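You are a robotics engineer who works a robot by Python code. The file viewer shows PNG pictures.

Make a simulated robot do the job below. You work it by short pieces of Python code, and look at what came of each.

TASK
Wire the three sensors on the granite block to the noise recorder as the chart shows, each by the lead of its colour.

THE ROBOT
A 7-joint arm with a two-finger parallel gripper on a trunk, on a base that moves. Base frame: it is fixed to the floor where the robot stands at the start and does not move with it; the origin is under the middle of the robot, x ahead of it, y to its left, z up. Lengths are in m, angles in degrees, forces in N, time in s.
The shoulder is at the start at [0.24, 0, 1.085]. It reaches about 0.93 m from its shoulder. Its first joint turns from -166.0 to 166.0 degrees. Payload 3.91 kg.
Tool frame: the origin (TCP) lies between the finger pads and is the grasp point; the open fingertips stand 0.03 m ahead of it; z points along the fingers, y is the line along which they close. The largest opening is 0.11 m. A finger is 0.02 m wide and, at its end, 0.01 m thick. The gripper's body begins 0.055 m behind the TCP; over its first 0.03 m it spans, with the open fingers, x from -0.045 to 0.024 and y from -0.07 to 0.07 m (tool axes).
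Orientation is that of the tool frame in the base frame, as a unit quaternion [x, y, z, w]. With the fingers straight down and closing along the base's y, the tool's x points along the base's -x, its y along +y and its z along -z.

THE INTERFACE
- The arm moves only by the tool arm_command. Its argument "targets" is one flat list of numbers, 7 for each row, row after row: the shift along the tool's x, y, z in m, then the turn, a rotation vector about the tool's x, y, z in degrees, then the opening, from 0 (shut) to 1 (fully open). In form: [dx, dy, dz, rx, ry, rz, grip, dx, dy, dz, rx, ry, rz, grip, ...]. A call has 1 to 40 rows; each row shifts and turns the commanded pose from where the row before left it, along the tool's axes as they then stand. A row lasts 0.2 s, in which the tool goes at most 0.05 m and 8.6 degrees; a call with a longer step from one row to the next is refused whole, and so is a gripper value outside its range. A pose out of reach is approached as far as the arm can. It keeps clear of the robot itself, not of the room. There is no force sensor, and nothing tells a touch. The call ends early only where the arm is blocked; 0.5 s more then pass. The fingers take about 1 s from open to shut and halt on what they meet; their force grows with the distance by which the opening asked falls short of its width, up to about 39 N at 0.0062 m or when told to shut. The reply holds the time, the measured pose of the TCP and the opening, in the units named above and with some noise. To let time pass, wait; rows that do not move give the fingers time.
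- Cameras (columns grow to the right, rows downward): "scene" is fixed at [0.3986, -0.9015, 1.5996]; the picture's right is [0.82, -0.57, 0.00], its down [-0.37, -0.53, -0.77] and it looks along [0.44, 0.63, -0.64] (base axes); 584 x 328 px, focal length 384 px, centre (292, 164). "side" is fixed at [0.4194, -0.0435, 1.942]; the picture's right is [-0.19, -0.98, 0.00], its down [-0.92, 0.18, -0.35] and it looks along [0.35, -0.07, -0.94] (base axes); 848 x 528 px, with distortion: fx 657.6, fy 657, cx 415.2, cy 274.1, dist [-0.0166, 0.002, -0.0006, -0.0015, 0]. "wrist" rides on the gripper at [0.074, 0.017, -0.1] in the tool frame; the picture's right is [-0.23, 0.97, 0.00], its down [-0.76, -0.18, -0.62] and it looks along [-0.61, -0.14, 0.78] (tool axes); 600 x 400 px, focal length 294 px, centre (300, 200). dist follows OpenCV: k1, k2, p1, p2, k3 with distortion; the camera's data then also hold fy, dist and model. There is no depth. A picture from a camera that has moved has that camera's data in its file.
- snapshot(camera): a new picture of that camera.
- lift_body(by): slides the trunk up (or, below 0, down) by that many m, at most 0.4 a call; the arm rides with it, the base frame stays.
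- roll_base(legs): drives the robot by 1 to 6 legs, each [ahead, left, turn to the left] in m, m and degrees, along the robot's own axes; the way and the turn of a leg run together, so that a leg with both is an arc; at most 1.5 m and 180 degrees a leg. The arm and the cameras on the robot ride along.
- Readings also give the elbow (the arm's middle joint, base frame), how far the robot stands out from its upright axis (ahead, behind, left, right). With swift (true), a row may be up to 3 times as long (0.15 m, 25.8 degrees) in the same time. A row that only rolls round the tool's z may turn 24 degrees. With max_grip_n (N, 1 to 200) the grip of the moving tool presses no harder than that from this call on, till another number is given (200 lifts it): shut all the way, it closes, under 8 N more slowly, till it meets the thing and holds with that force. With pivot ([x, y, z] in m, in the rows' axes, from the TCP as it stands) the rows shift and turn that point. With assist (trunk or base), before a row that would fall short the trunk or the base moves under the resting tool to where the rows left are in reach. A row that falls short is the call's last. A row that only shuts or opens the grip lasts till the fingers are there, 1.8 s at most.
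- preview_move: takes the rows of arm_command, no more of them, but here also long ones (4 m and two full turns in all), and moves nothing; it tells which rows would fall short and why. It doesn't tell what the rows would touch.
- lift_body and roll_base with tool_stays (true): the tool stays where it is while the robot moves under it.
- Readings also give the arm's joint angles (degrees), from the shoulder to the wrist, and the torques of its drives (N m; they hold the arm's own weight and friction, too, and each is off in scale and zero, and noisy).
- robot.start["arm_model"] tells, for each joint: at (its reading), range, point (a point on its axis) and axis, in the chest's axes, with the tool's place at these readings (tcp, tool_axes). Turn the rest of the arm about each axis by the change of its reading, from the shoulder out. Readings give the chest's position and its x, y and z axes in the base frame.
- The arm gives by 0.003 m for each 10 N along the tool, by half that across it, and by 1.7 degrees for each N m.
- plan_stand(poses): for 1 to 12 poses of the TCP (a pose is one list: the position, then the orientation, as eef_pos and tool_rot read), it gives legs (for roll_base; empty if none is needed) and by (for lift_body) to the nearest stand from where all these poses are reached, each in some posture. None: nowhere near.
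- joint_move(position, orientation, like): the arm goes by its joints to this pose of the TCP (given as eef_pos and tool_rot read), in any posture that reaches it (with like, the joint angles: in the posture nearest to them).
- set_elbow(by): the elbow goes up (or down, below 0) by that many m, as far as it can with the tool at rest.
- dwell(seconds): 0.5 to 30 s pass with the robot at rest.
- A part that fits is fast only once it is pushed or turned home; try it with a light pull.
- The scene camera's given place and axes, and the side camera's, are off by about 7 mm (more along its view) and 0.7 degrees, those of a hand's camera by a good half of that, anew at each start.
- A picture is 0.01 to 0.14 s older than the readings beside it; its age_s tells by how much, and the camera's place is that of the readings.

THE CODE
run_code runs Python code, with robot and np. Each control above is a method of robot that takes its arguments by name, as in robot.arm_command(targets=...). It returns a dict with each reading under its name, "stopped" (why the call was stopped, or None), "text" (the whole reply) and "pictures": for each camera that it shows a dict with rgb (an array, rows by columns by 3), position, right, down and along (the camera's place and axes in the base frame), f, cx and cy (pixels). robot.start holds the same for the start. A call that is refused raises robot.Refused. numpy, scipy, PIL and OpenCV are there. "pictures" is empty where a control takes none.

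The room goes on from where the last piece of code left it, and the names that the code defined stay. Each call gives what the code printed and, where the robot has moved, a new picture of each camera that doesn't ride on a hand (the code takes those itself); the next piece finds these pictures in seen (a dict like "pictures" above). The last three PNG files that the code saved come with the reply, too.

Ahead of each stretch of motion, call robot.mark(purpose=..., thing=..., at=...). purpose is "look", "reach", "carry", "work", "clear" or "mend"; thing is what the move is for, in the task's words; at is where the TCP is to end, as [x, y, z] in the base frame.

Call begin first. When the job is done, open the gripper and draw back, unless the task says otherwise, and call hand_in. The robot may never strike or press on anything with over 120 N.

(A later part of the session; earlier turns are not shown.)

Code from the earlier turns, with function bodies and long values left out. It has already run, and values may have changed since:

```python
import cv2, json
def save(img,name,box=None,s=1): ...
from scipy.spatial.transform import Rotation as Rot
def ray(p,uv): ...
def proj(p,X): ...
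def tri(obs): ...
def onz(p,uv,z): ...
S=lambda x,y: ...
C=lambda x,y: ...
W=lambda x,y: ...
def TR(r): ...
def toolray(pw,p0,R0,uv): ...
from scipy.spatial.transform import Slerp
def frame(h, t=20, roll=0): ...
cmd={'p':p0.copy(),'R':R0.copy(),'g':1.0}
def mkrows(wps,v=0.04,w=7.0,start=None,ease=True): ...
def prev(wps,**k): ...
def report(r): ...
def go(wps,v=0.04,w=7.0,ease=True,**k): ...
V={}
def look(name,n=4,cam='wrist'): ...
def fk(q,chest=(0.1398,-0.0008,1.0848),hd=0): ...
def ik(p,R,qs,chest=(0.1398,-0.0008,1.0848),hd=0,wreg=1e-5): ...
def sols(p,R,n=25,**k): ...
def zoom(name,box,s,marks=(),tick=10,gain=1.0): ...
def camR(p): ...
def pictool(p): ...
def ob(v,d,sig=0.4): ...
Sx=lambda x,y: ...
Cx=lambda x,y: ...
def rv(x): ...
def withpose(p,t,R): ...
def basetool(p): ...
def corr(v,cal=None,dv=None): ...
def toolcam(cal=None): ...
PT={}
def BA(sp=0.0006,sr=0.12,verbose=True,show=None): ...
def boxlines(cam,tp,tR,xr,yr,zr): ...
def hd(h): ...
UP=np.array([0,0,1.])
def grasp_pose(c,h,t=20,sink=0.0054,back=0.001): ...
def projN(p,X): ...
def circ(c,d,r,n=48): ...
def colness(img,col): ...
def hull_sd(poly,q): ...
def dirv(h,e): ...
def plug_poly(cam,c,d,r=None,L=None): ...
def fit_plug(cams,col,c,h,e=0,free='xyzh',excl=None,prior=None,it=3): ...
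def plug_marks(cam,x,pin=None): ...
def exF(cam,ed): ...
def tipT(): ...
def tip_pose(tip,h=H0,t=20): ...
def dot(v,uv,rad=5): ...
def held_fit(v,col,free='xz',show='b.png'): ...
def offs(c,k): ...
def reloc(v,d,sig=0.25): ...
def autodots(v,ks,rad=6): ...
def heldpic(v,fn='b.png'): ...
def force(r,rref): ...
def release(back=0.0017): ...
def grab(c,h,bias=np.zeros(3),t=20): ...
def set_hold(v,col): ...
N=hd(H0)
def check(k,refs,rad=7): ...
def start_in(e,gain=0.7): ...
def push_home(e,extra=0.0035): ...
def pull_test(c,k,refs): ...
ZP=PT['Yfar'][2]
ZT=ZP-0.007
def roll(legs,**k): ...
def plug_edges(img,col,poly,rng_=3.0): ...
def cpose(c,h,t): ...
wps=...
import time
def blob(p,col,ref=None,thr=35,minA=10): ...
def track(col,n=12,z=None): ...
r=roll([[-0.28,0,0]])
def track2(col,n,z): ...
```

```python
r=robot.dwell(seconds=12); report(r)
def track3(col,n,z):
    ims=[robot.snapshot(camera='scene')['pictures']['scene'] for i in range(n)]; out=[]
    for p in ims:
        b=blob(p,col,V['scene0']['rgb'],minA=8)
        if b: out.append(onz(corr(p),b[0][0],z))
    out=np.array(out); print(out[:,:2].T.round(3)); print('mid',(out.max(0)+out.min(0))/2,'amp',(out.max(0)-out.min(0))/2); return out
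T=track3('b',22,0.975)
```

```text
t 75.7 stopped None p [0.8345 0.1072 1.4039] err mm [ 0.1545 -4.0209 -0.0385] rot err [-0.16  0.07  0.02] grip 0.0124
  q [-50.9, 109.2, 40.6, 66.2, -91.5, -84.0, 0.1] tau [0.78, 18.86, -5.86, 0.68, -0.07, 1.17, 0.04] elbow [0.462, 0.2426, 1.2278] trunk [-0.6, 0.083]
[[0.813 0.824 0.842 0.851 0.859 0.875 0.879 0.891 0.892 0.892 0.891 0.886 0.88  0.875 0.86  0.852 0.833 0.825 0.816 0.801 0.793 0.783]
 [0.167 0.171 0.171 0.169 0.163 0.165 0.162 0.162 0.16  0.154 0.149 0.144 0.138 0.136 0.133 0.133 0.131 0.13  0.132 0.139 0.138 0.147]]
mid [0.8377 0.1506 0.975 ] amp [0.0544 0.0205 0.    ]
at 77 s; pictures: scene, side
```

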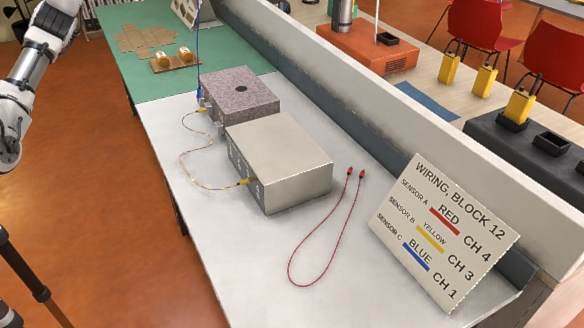

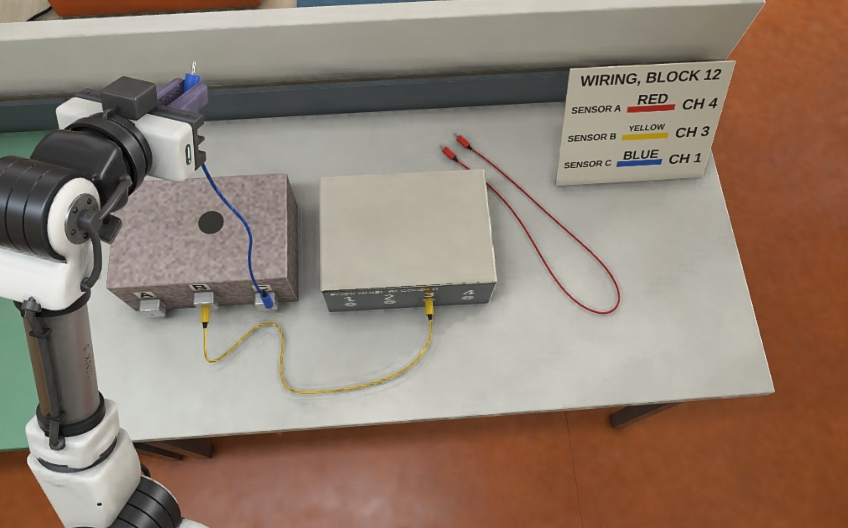

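```python
cb=corr(look('b5',1)); cmd['p']=cb['tp'].copy(); cmd['R']=rv(0.5*Rot.from_matrix(cb['tR']@cmd['R'].T).as_rotvec())@cmd['R']
def golin(segs,**k):
    # segs: (p,R,g,n rows), each at an even pace
    rows=[]; st=dict(cmd)
    for p,R,g,n in segs:
        sl=Slerp([0,1],Rot.from_matrix([st['R'],R])); RR=sl(np.linspace(0,1,n+1)).as_matrix(); d=(np.array(p)-st['p'])/n
        for i in range(n): rows.append(list(RR[i].T@d)+list(Rot.from_matrix(RR[i].T@RR[i+1]).as_rotvec(degrees=True))+[g])
        st=dict(p=np.array(p,float),R=R,g=g)
    rows=np.array(rows); assert len(rows)<=40
    if k.pop('preview',False): print(robot.preview_move(targets=[float(x) for x in rows.ravel()])['text']); return
    r=robot.arm_command(targets=[float(x) for x in rows.ravel()],**k); cmd.update(st); report(r)
    if r['stopped']: print(r['text'])
    return r
segs=[(*cpose([0.722,-0.09,1.345],-25,58),0,12),(*cpose([0.722,-0.09,1.225],-25,58),0,5),(*cpose([0.722,-0.085,1.195],-25,58),0,3)]
golin(segs,preview=True)
r=golin(segs)
T=track3('b',8,0.805)
look('scene5',1,'scene'); zoom('scene5',(150,0,310,220),5).save('a.png')
```

```text
b5 cam in measured tool [ 0.0733  0.0176 -0.0984] in cmd tool [ 0.0724  0.0139 -0.0968] age 0.025
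every row is in reach
t 84.2 stopped None p [ 0.6986 -0.0751  1.2083] err mm [-0.7567 -0.6498 -0.6385] rot err [-0.23 -0.01 -0.07] grip 0.0124
  q [-60.1, 94.8, 50.2, 126.9, -77.8, -76.6, -45.5] tau [0.82, 13.45, -7.19, -3.22, 0.57, 0.81, 0.09] elbow [0.4374, 0.297, 1.1371] trunk [-0.6, 0.083]
[[1.06  1.06  1.06  1.06  1.06  1.06  1.06  1.06 ]
 [0.738 0.737 0.737 0.737 0.737 0.737 0.737 0.737]]
mid [1.0601 0.7372 0.805 ] amp [0.0001 0.0005 0.    ]
at 84 s; pictures: scene, side, a.png
```

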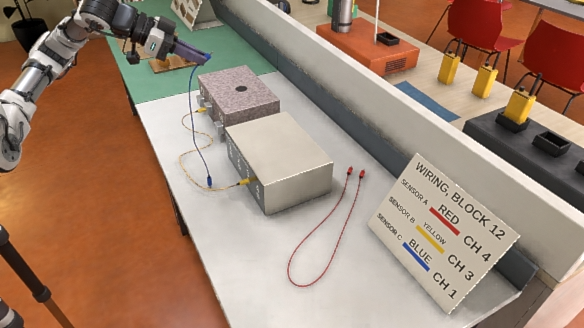

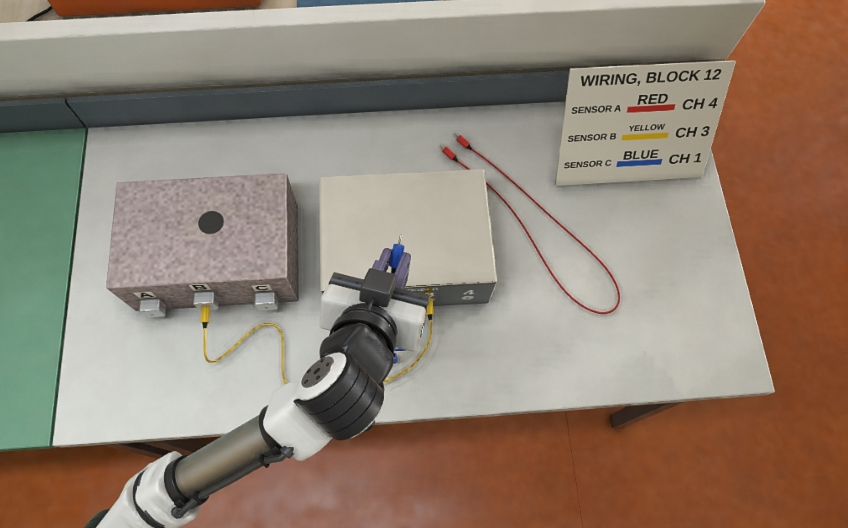

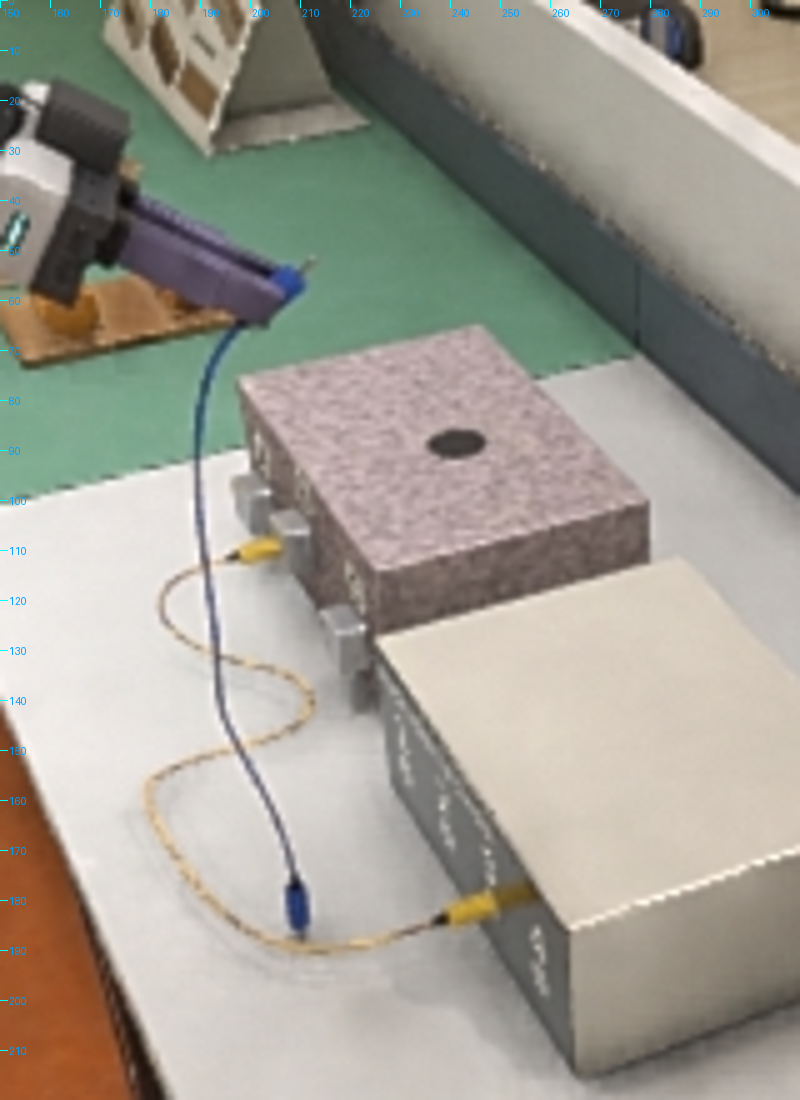

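```python
look('side5',2,'side'); look('scene5',2,'scene')
sc5=corr('scene5'); print(onz(sc5,(210.2,188),ZT), tri([(sc5,(209.5,181)),(corr('side5'),(397,354))]))
zoom('side5',(350,310,460,400),8).save('a.png'); zoom('scene5',(180,150,260,210),10).save('b.png')
s3=corr('side5')
for u in [(206,355),(215,361),(240,340),(266,324),(282,335),(283,370),(295,390),(330,391),(380,382),(415,362),(430,330)]: print(u,onz(s3,u,ZT+0.002))
```

```text
[ 0.6857 -0.0679  0.7798] (array([ 0.6878, -0.0755,  0.8155]), [0.003, 0.003])
(206, 355) [0.7597 0.2611 0.7818]
(215, 361) [0.7457 0.2462 0.7818]
(240, 340) [0.7764 0.1985 0.7818]
(266, 324) [0.798  0.149  0.7818]
(282, 335) [0.772  0.1227 0.7818]
(283, 370) [0.7073 0.1284 0.7818]
(295, 390) [0.6678 0.1118 0.7818]
(330, 391) [0.6548 0.0513 0.7818]
(380, 382) [ 0.6544 -0.0382  0.7818]
(415, 362) [ 0.6787 -0.106   0.7818]
(430, 330) [ 0.7323 -0.144   0.7818]
at 84 s; pictures: a.png, b.png
```

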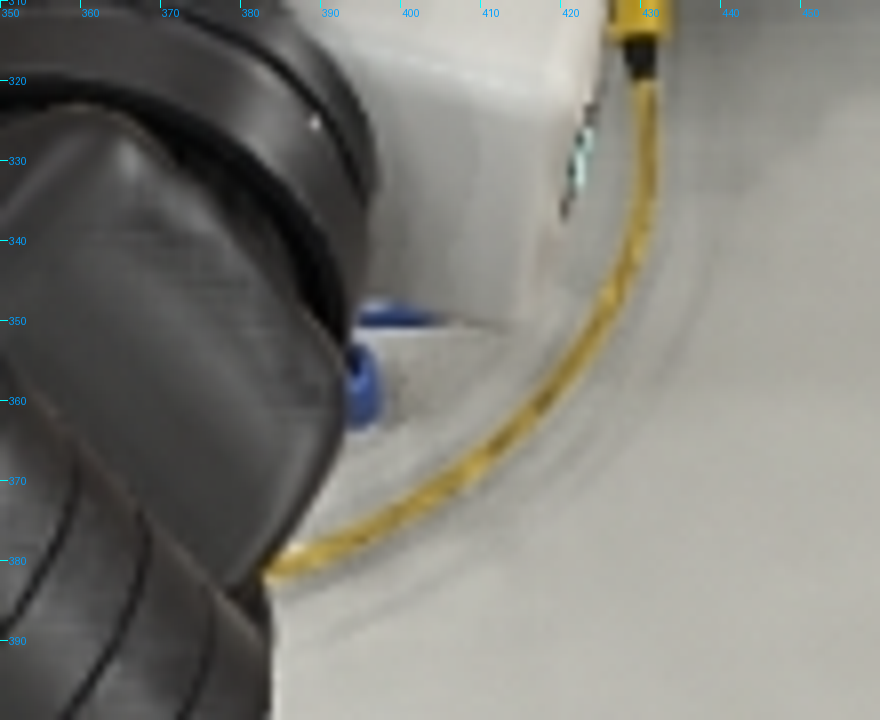

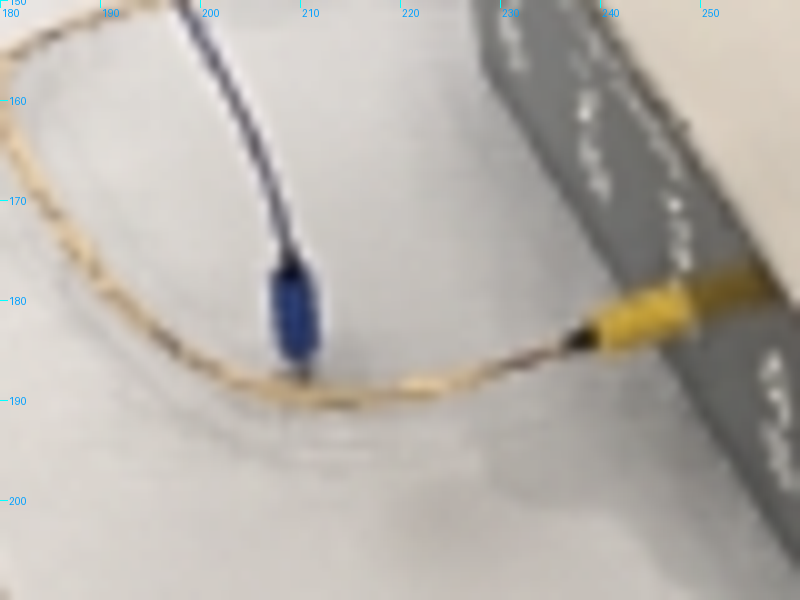

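```python
wps=[(*cpose([0.755,0.0,1.182],-25,55),0),(*cpose([0.785,0.11,1.125],-22,48),0),(*cpose([0.78,0.15,1.03],-16,36),0)]
prev(wps,v=0.022)
r=go(wps,v=0.022)
look('side6',2,'side'); look('scene6',2,'scene'); zoom('side6',(220,280,460,420),5).save('a.png'); zoom('scene6',(160,60,280,210),7).save('b.png')
```

```text
16 every row is in reach
t 88.0 stopped None p [0.7634 0.1533 1.0515] err mm [ 0.6471 -1.6371 -0.7814] rot err [-0.1  -0.12 -0.11] grip 0.0124
  q [-74.6, 81.7, 63.8, 110.1, -80.6, -82.7, -15.8] tau [0.97, 16.86, -8.56, 0.57, 0.12, 0.78, 0.02] elbow [0.3625, 0.3343, 1.0513] trunk [-0.6, 0.083]
at 88 s; pictures: scene, side, a.png, b.png
```

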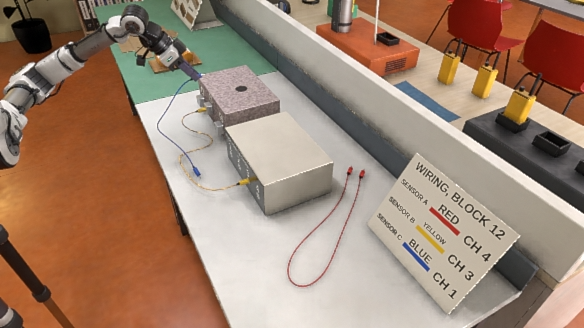

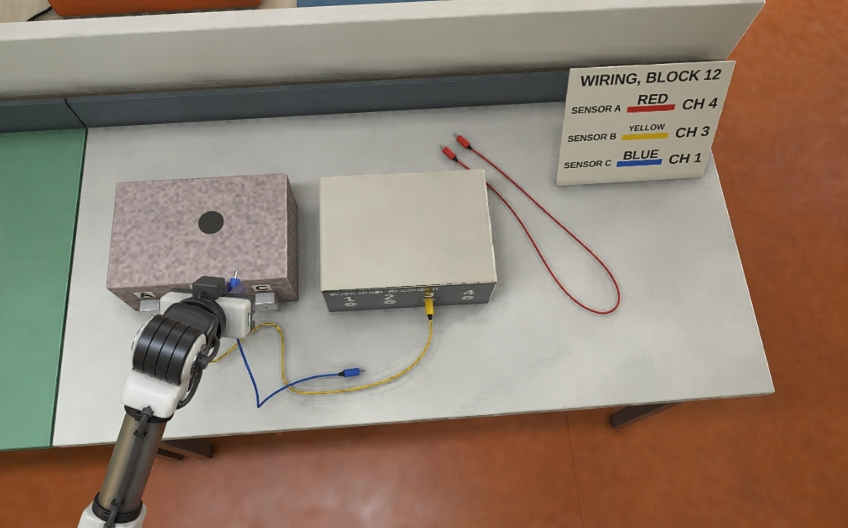

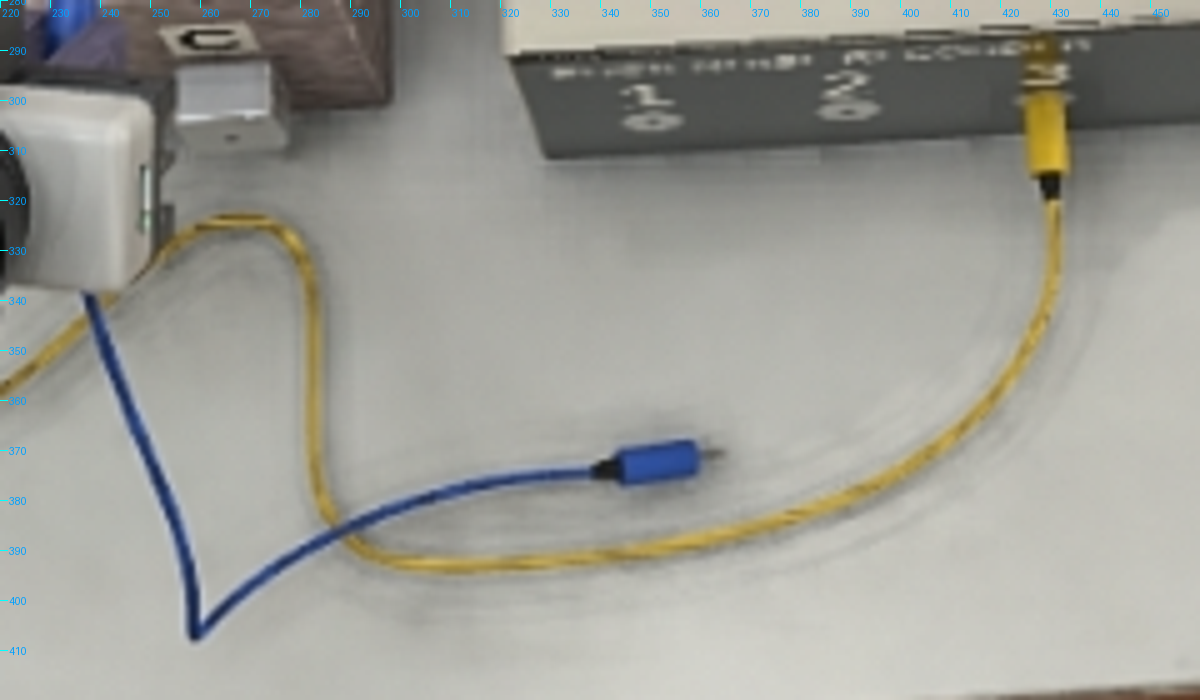

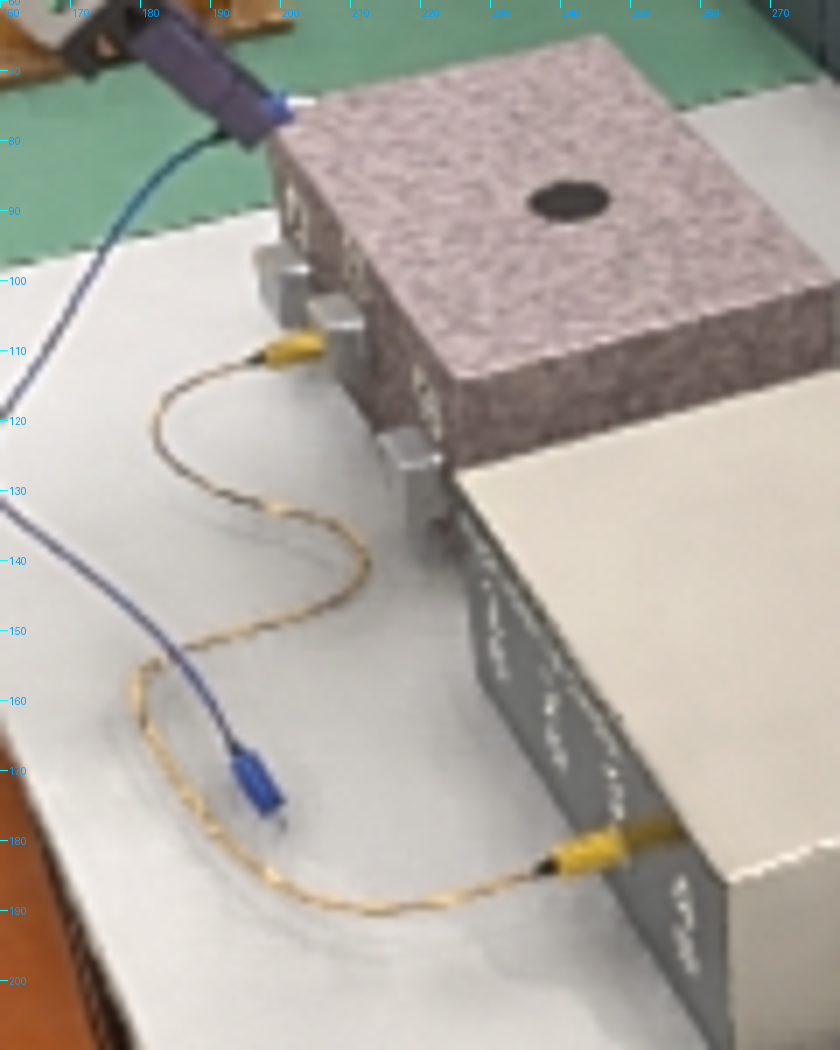

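```python
H0=-6.6; N=hd(H0); LAT=hd(H0+90)
p2,R2=tip_pose(PT['sC']-N*0.012+LAT*0.0075,H0); print(p2)
wps=[(p2-N*0.012+UP*0.05,frame(H0-1,22),0),(p2,R2,0)]
r=go(wps,v=0.024)
look('b6',6); c=corr('b6'); zoom('b6',(0,0,600,400),2.5,[proj(c,PT[k]) for k in ['ch1','ch2','sC']]).save('a.png'); heldpic('b6')
```

```text
[0.7649 0.1508 0.8555]
t 91.2 stopped None p [0.7646 0.1496 0.8541] err mm [-0.274  -1.1828 -1.4397] rot err [-0.12  0.16  0.06] grip 0.0124
  q [-72.2, 74.4, 83.8, 106.7, -68.0, -82.1, -25.8] tau [0.5, 15.77, -9.08, 2.27, 0.02, 0.59, 0.08] elbow [0.3732, 0.3213, 0.9949] trunk [-0.6, 0.083]
b6 cam in measured tool [ 0.0748  0.0165 -0.0997] in cmd tool [ 0.0752  0.0153 -0.0985] age 0.041
at 91 s; pictures: scene, side, a.png, b.png
```

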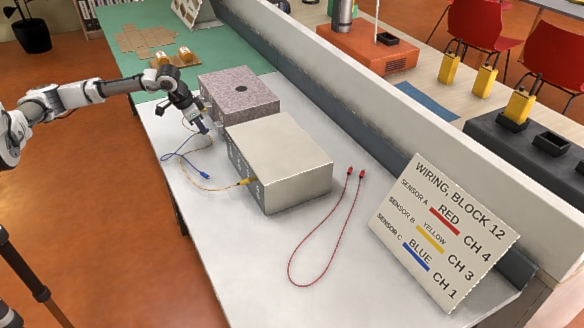

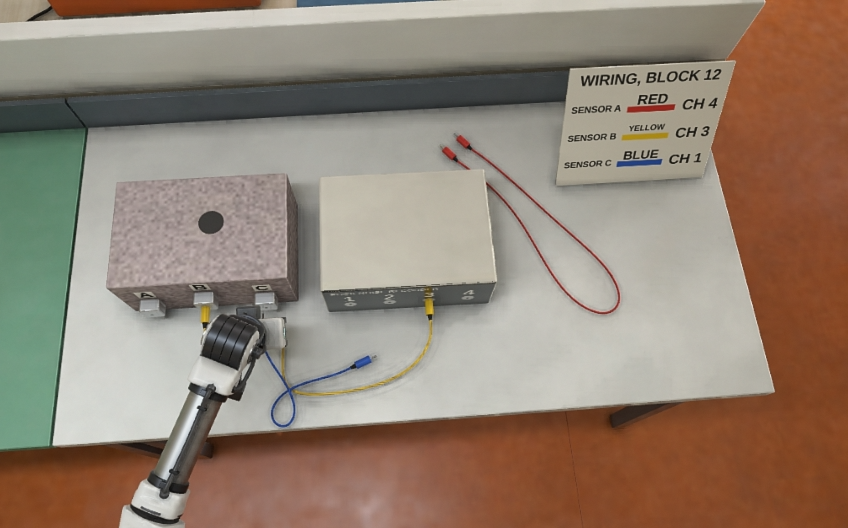

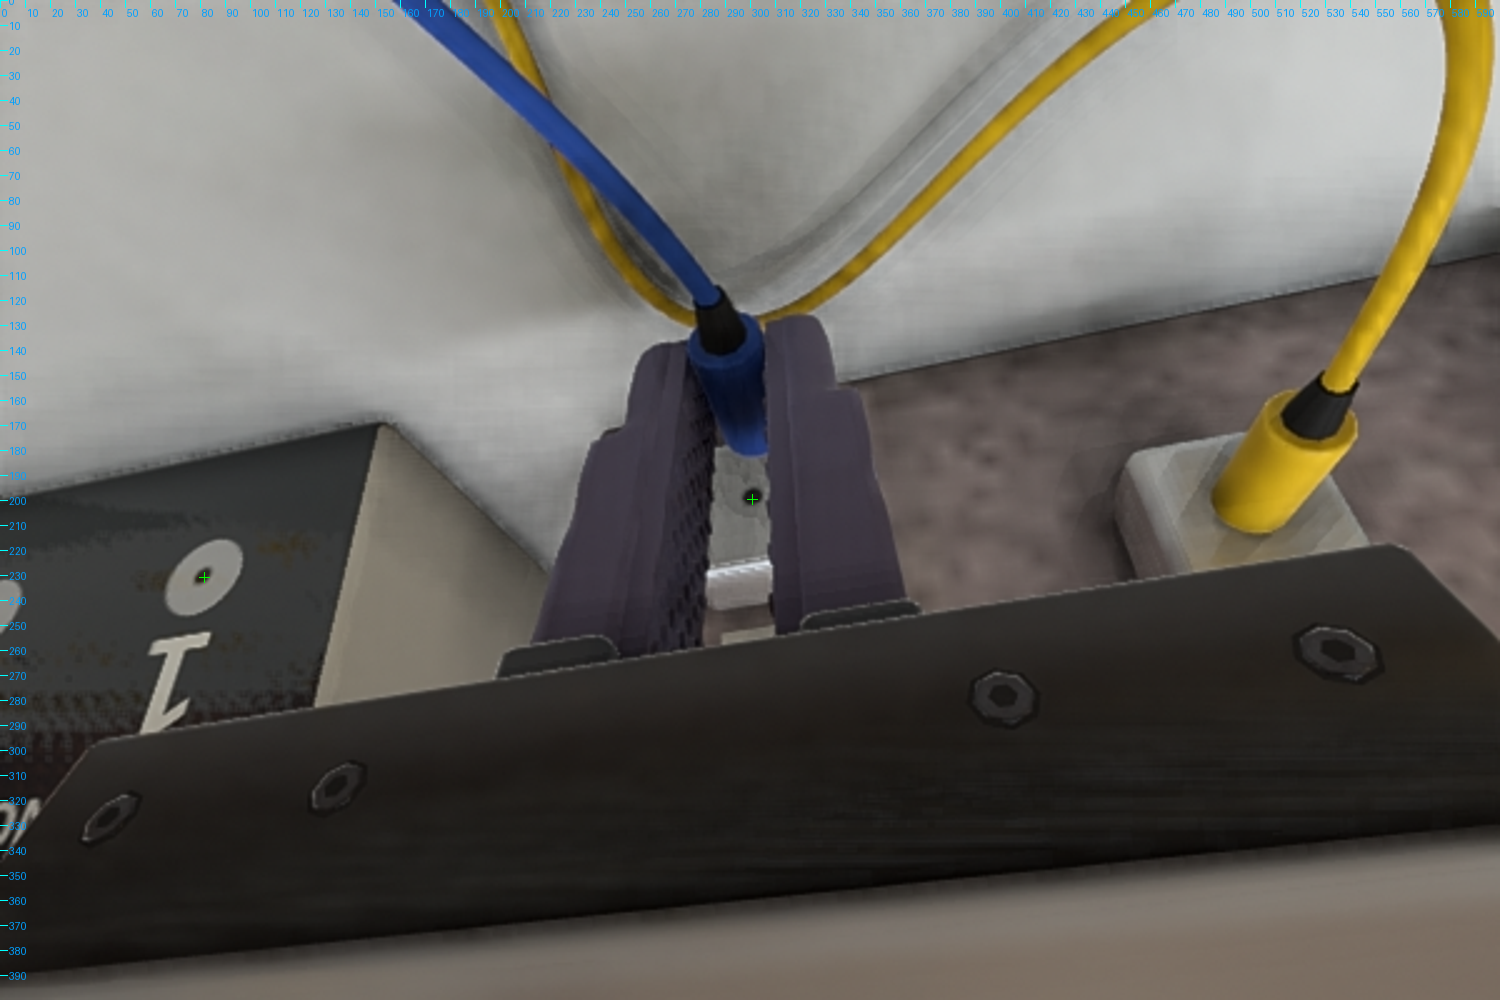

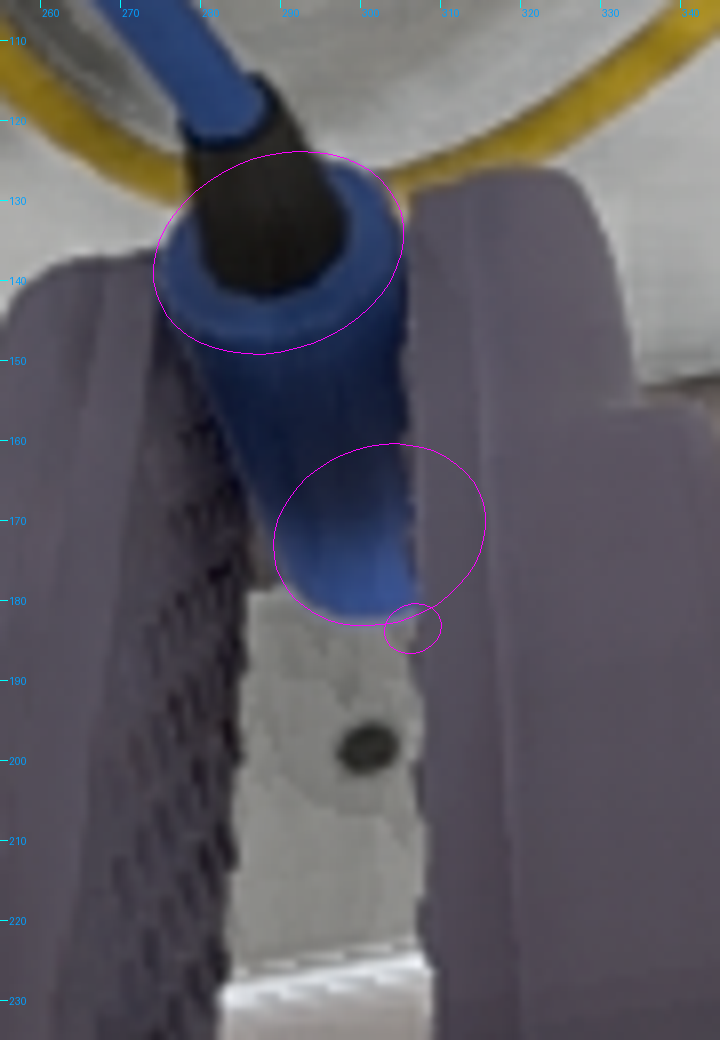

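```python
c=reloc('b6',{'sC':dot('b6',proj(c,PT['sC']),5.5),'ch1':dot('b6',proj(c,PT['ch1']),6)}); e=offs(c,'sC')
xp,_=fit_plug([c],'y',PT['sB']-N*0.014,H0,free='xyh'); print((xp[:3]-(PT['sB']-N*0.014))*1e3); PT['pB']=xp[:3]
PLUGREF={'pB':('y',xp[3])}
_ad=autodots
def autodots(v,ks,rad=6):
    d=_ad(v,[k for k in ks if k not in PLUGREF],rad); c=corr(v)
    for k in ks:
        if k in PLUGREF:
            xp,_=fit_plug([c],PLUGREF[k][0],PT[k],PLUGREF[k][1],free='xy'); d[k]=proj(c,xp[:3])
    return d
r=go([(cmd['p']+e-N*0.003,cmd['R'],0)],v=0.005); ref=r
v,c,e=check('sC',['ch1','pB'],6)
if np.linalg.norm(e-N*(e@N))<0.002:
    robot.mark(purpose='work',thing='push the blue plug into sensor C',at=[float(a) for a in cmd['p']+N*0.015])
    r=start_in(e); force(r,ref); v,c,e=check('sC',['ch1','pB'],6); heldpic(v)
```

```text
reloc [ 0.63 -0.31  0.29] [ 0.03 -0.02  0.01] res [-0.03  0.06  0.03 -0.03]
to hole: along 12.01 lat -5.92 up 1.55 mm
plug [ 0.8106  0.2387  0.8504 -6.1884  0.      0.007   0.028 ] n [194] med res 0.18
[ 0.3049 -0.0328  0.    ]
t 92.2 stopped None p [0.7736 0.1427 0.8566] err mm [ 0.452  -1.1652 -0.491 ] rot err [-0.1   0.16 -0.06] grip 0.0124
  q [-70.5, 74.6, 83.3, 105.4, -68.0, -82.3, -26.1] tau [1.06, 16.69, -9.01, 1.79, 0.18, 0.54, 0.03] elbow [0.3848, 0.3133, 0.993] trunk [-0.6, 0.083]
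w105 cam in measured tool [ 0.0745  0.0164 -0.0998] in cmd tool [ 0.0738  0.0156 -0.0992] age 0.042
plug [ 0.8114  0.2382  0.8504 -6.1884  0.      0.007   0.028 ] n [215] med res 0.2
reloc [-0.25  0.6  -0.1 ] [-0.06  0.    0.06] res [ 0.01  0.05  0.01 -0.05]
to hole: along 3.21 lat -0.80 up -0.55 mm
w105 tool-cmd [-0.24 -0.71 -0.9 ]
t 93.2 stopped None p [0.7822 0.1419 0.8572] err mm [-0.0351 -0.3533  0.4961] rot err [-0.1   0.51  0.06] grip 0.0124
  q [-69.0, 74.8, 83.0, 103.5, -68.2, -82.5, -25.9] tau [2.07, 17.7, -10.36, 2.07, 0.52, 1.5, 0.08] elbow [0.3932, 0.3119, 0.9931] trunk [-0.6, 0.083]
push force along 3.9 lat -0.5 up 1.8
w106 cam in measured tool [ 0.0745  0.015  -0.0999] in cmd tool [ 0.0735  0.0147 -0.101 ] age 0.028
plug [ 0.8126  0.2394  0.8504 -6.1884  0.      0.007   0.028 ] n [234] med res 0.32
reloc [-0.39  0.14 -0.91] [0.   0.01 0.01] res [ 0.01 -0.02 -0.01 -0.02]
to hole: along -5.02 lat 0.03 up -0.05 mm
w106 tool-cmd [-1.05 -0.97 -0.74]
at 93 s; pictures: scene, side, b.png
```

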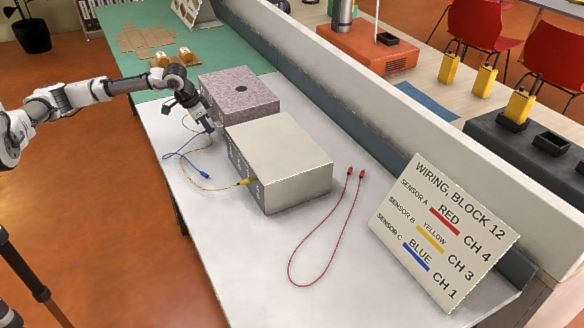

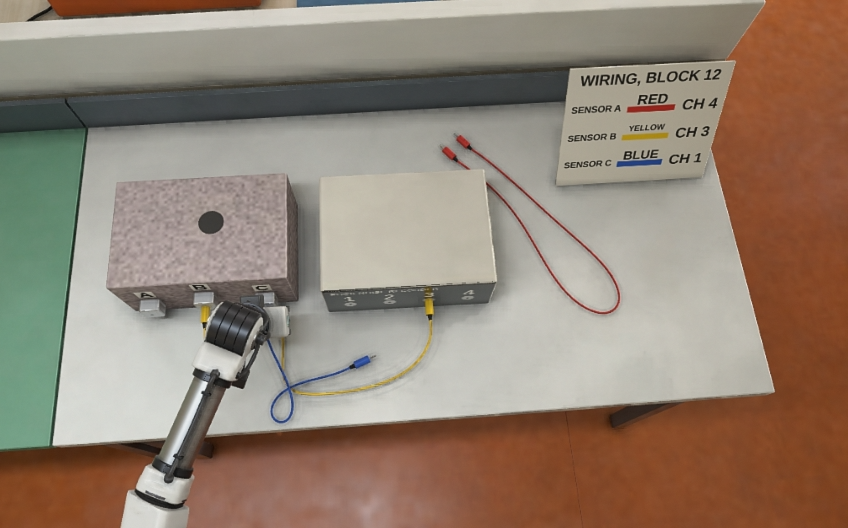

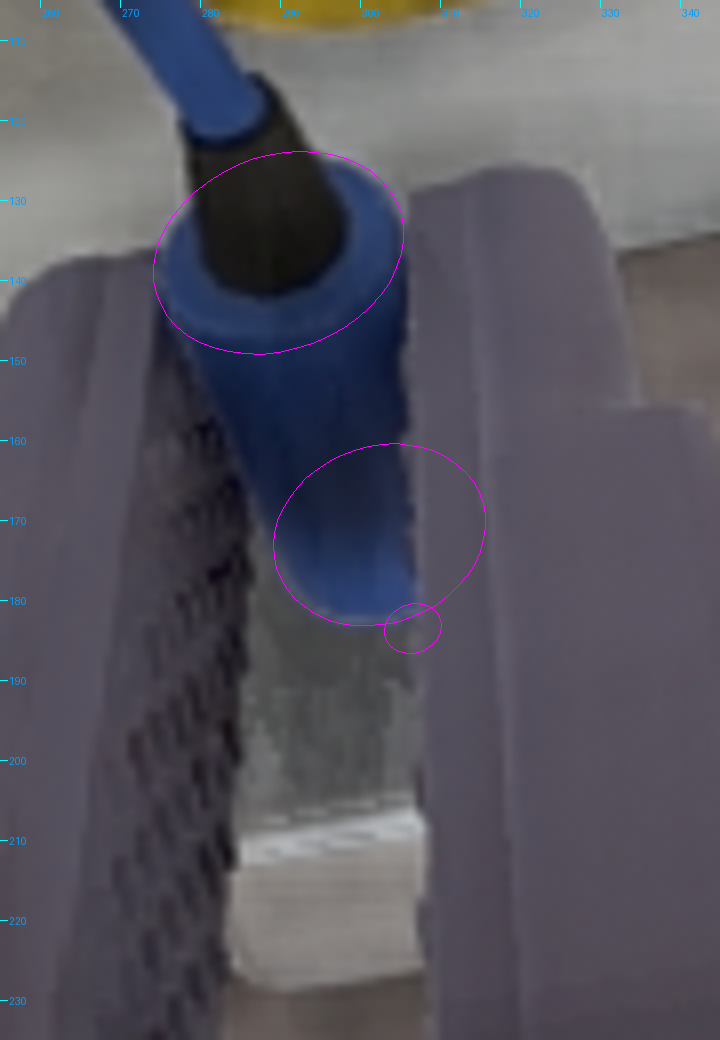

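```python
r=push_home(e,0.004); F=force(r,ref); v,c,e=check('sC',['ch1','pB'],6); heldpic(v)
if e@N<-0.0112 and F@N>8:
    v,c,e=pull_test(c,'sC',['ch1','pB'])
look('side7',4,'side'); s7=corr('side7'); xB2,E=fit_plug([s7],'b',onz(s7,(362,362),ZP),-72,free='xyh')
zoom('side7',(250,290,450,440),6,plug_marks(s7,xB2)).save('a.png')
```

```text
t 94.2 stopped None p [0.7873 0.1397 0.8558] err mm [-5.4459 -1.3372 -0.9039] rot err [0.13 0.86 0.21] grip 0.0124
  q [-67.6, 74.9, 82.7, 101.8, -68.4, -82.7, -25.4] tau [4.7, 18.38, -11.74, 0.68, 1.58, 3.58, 0.08] elbow [0.4011, 0.3102, 0.996] trunk [-0.6, 0.083]
push force along 15.2 lat -0.2 up 0.1
w107 cam in measured tool [ 0.0736  0.0181 -0.1002] in cmd tool [ 0.0773  0.0157 -0.1023] age 0.033
plug [ 0.8094  0.238   0.8504 -6.1884  0.      0.007   0.028 ] n [256] med res 0.18
reloc [0.53 0.23 0.46] [-0.01 -0.01  0.03] res [0.02 0.03 0.01 0.01]
to hole: along -11.35 lat 0.22 up -0.01 mm
w107 tool-cmd [-5.11 -0.75 -0.53]
t 96.1 stopped None p [0.787  0.1413 0.8564] err mm [ 1.2986 -0.5523 -0.3039] rot err [-0.01  0.04  0.08] grip 0.0124
  q [-68.4, 75.5, 83.2, 102.8, -68.4, -81.6, -25.9] tau [0.69, 17.77, -9.36, 2.69, -0.33, 0.08, 0.04] elbow [0.4009, 0.3118, 0.9937] trunk [-0.6, 0.083]
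push force along -4.0 lat -1.0 up 2.9
w108 cam in measured tool [ 0.0742  0.0167 -0.0988] in cmd tool [ 0.073   0.0162 -0.0981] age 0.049
plug [ 0.8104  0.2395  0.8504 -6.1884  0.      0.007   0.028 ] n [252] med res 0.19
reloc [ 0.45 -0.69 -0.03] [-0.05 -0.    0.02] res [ 0.01  0.04 -0.02 -0.01]
to hole: along -11.39 lat 0.05 up -0.00 mm
w108 tool-cmd [ 1.56 -1.31 -1.11]
Traceback (most recent call last):
  File "code52", line 5, in <module>
    look('side7',4,'side'); s7=corr('side7'); xB2,E=fit_plug([s7],'b',onz(s7,(362,362),ZP),-72,free='xyh')
                                                    ~~~~~~~~^^^^^^^^^^^^^^^^^^^^^^^^^^^^^^^^^^^^^^^^^^^^^^
  File "code14", line 42, in fit_plug
    ed=plug_edges(cam['rgb'],col,plug_poly(cam,x[:3],dirv(x[3],x[4]),x[5],x[6]),[5,3,2.5,2.5,2.5][k])
  File "code41", line 4, in plug_edges
    e=_pe(img,col,poly,rng_); h=ConvexHull(poly); j=(e@h.equations[:,:2].T+h.equations[:,2]).argmax(1); return e+EO[col]*h.equations[j,:2]
                                                     ~^~~~~~~~~~~~~~~~~~~~
ValueError: matmul: Input operand 1 has a mismatch in its core dimension 0, with gufunc signature (n?,k),(k,m?)->(n?,m?) (size 2 is different from 0)
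at 96 s; pictures: scene, side, b.png
```

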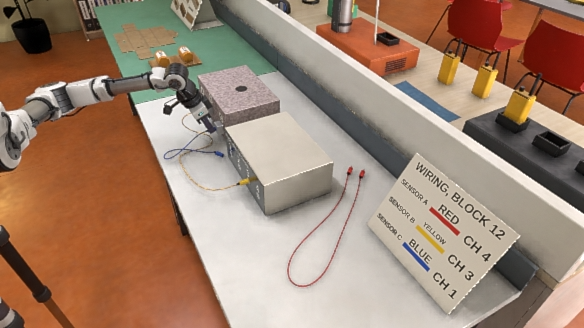

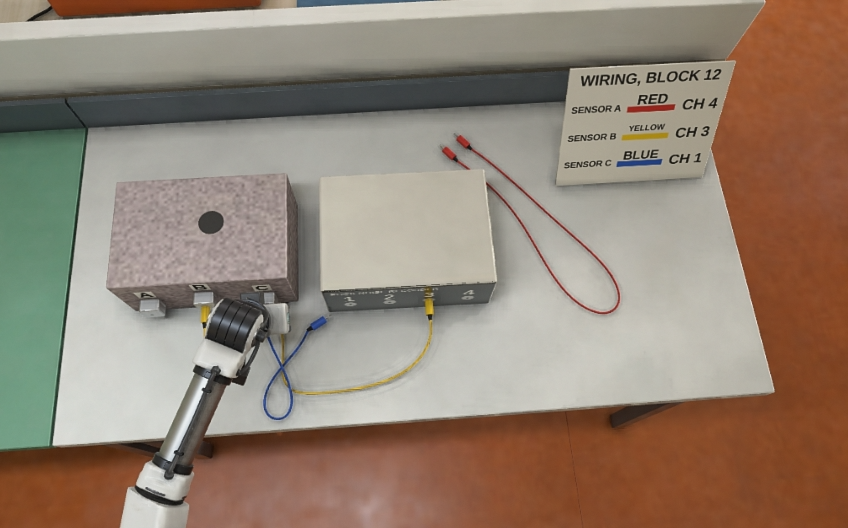

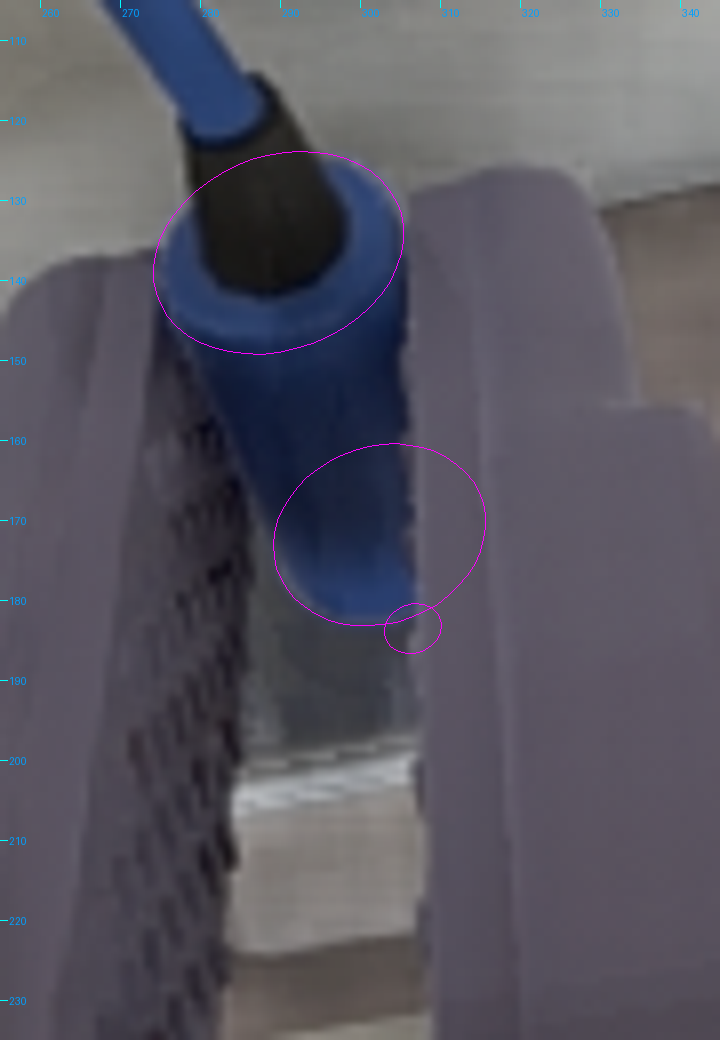

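```python
for i in range(3):
    look('side7',3,'side'); s7=corr('side7'); b=blob(V['side7'],'b',V['side0']['rgb']); print(b[:2])
xB2,E=fit_plug([s7],'b',onz(s7,b[0][0],ZP),-65,free='xyh')
look('scene7',3,'scene'); look('b7',3)
zoom('side7',(230,280,400,440),6,plug_marks(s7,xB2)).save('a.png'); zoom('scene7',(155,100,265,200),9,plug_marks(corr('scene7'),xB2)).save('b.png'); zoom('b7',(0,0,600,400),2.5,plug_marks(corr('b7'),xB2)).save('c.png')
print(PT['rec_tfl'],PT['rec_bfl'],PT['blk_tfr'])
```

```text
[(array([319.6826, 324.1087]), np.int32(115)), (array([283., 369.]), np.int32(16))]
[(array([319.6826, 324.1087]), np.int32(115)), (array([283., 369.]), np.int32(16))]
[(array([319.6826, 324.1087]), np.int32(115)), (array([283., 369.]), np.int32(16))]
plug [  0.7806   0.0538   0.7868 -63.1973   0.       0.007    0.028 ] n [59] med res 0.35
b7 cam in measured tool [ 0.0742  0.0167 -0.0988] in cmd tool [ 0.073   0.0162 -0.0981] age 0.049
[0.8014 0.0334 0.8975] [0.8008 0.032  0.7804] [0.829  0.0846 0.9125]
at 96 s; pictures: a.png, b.png, c.png
```

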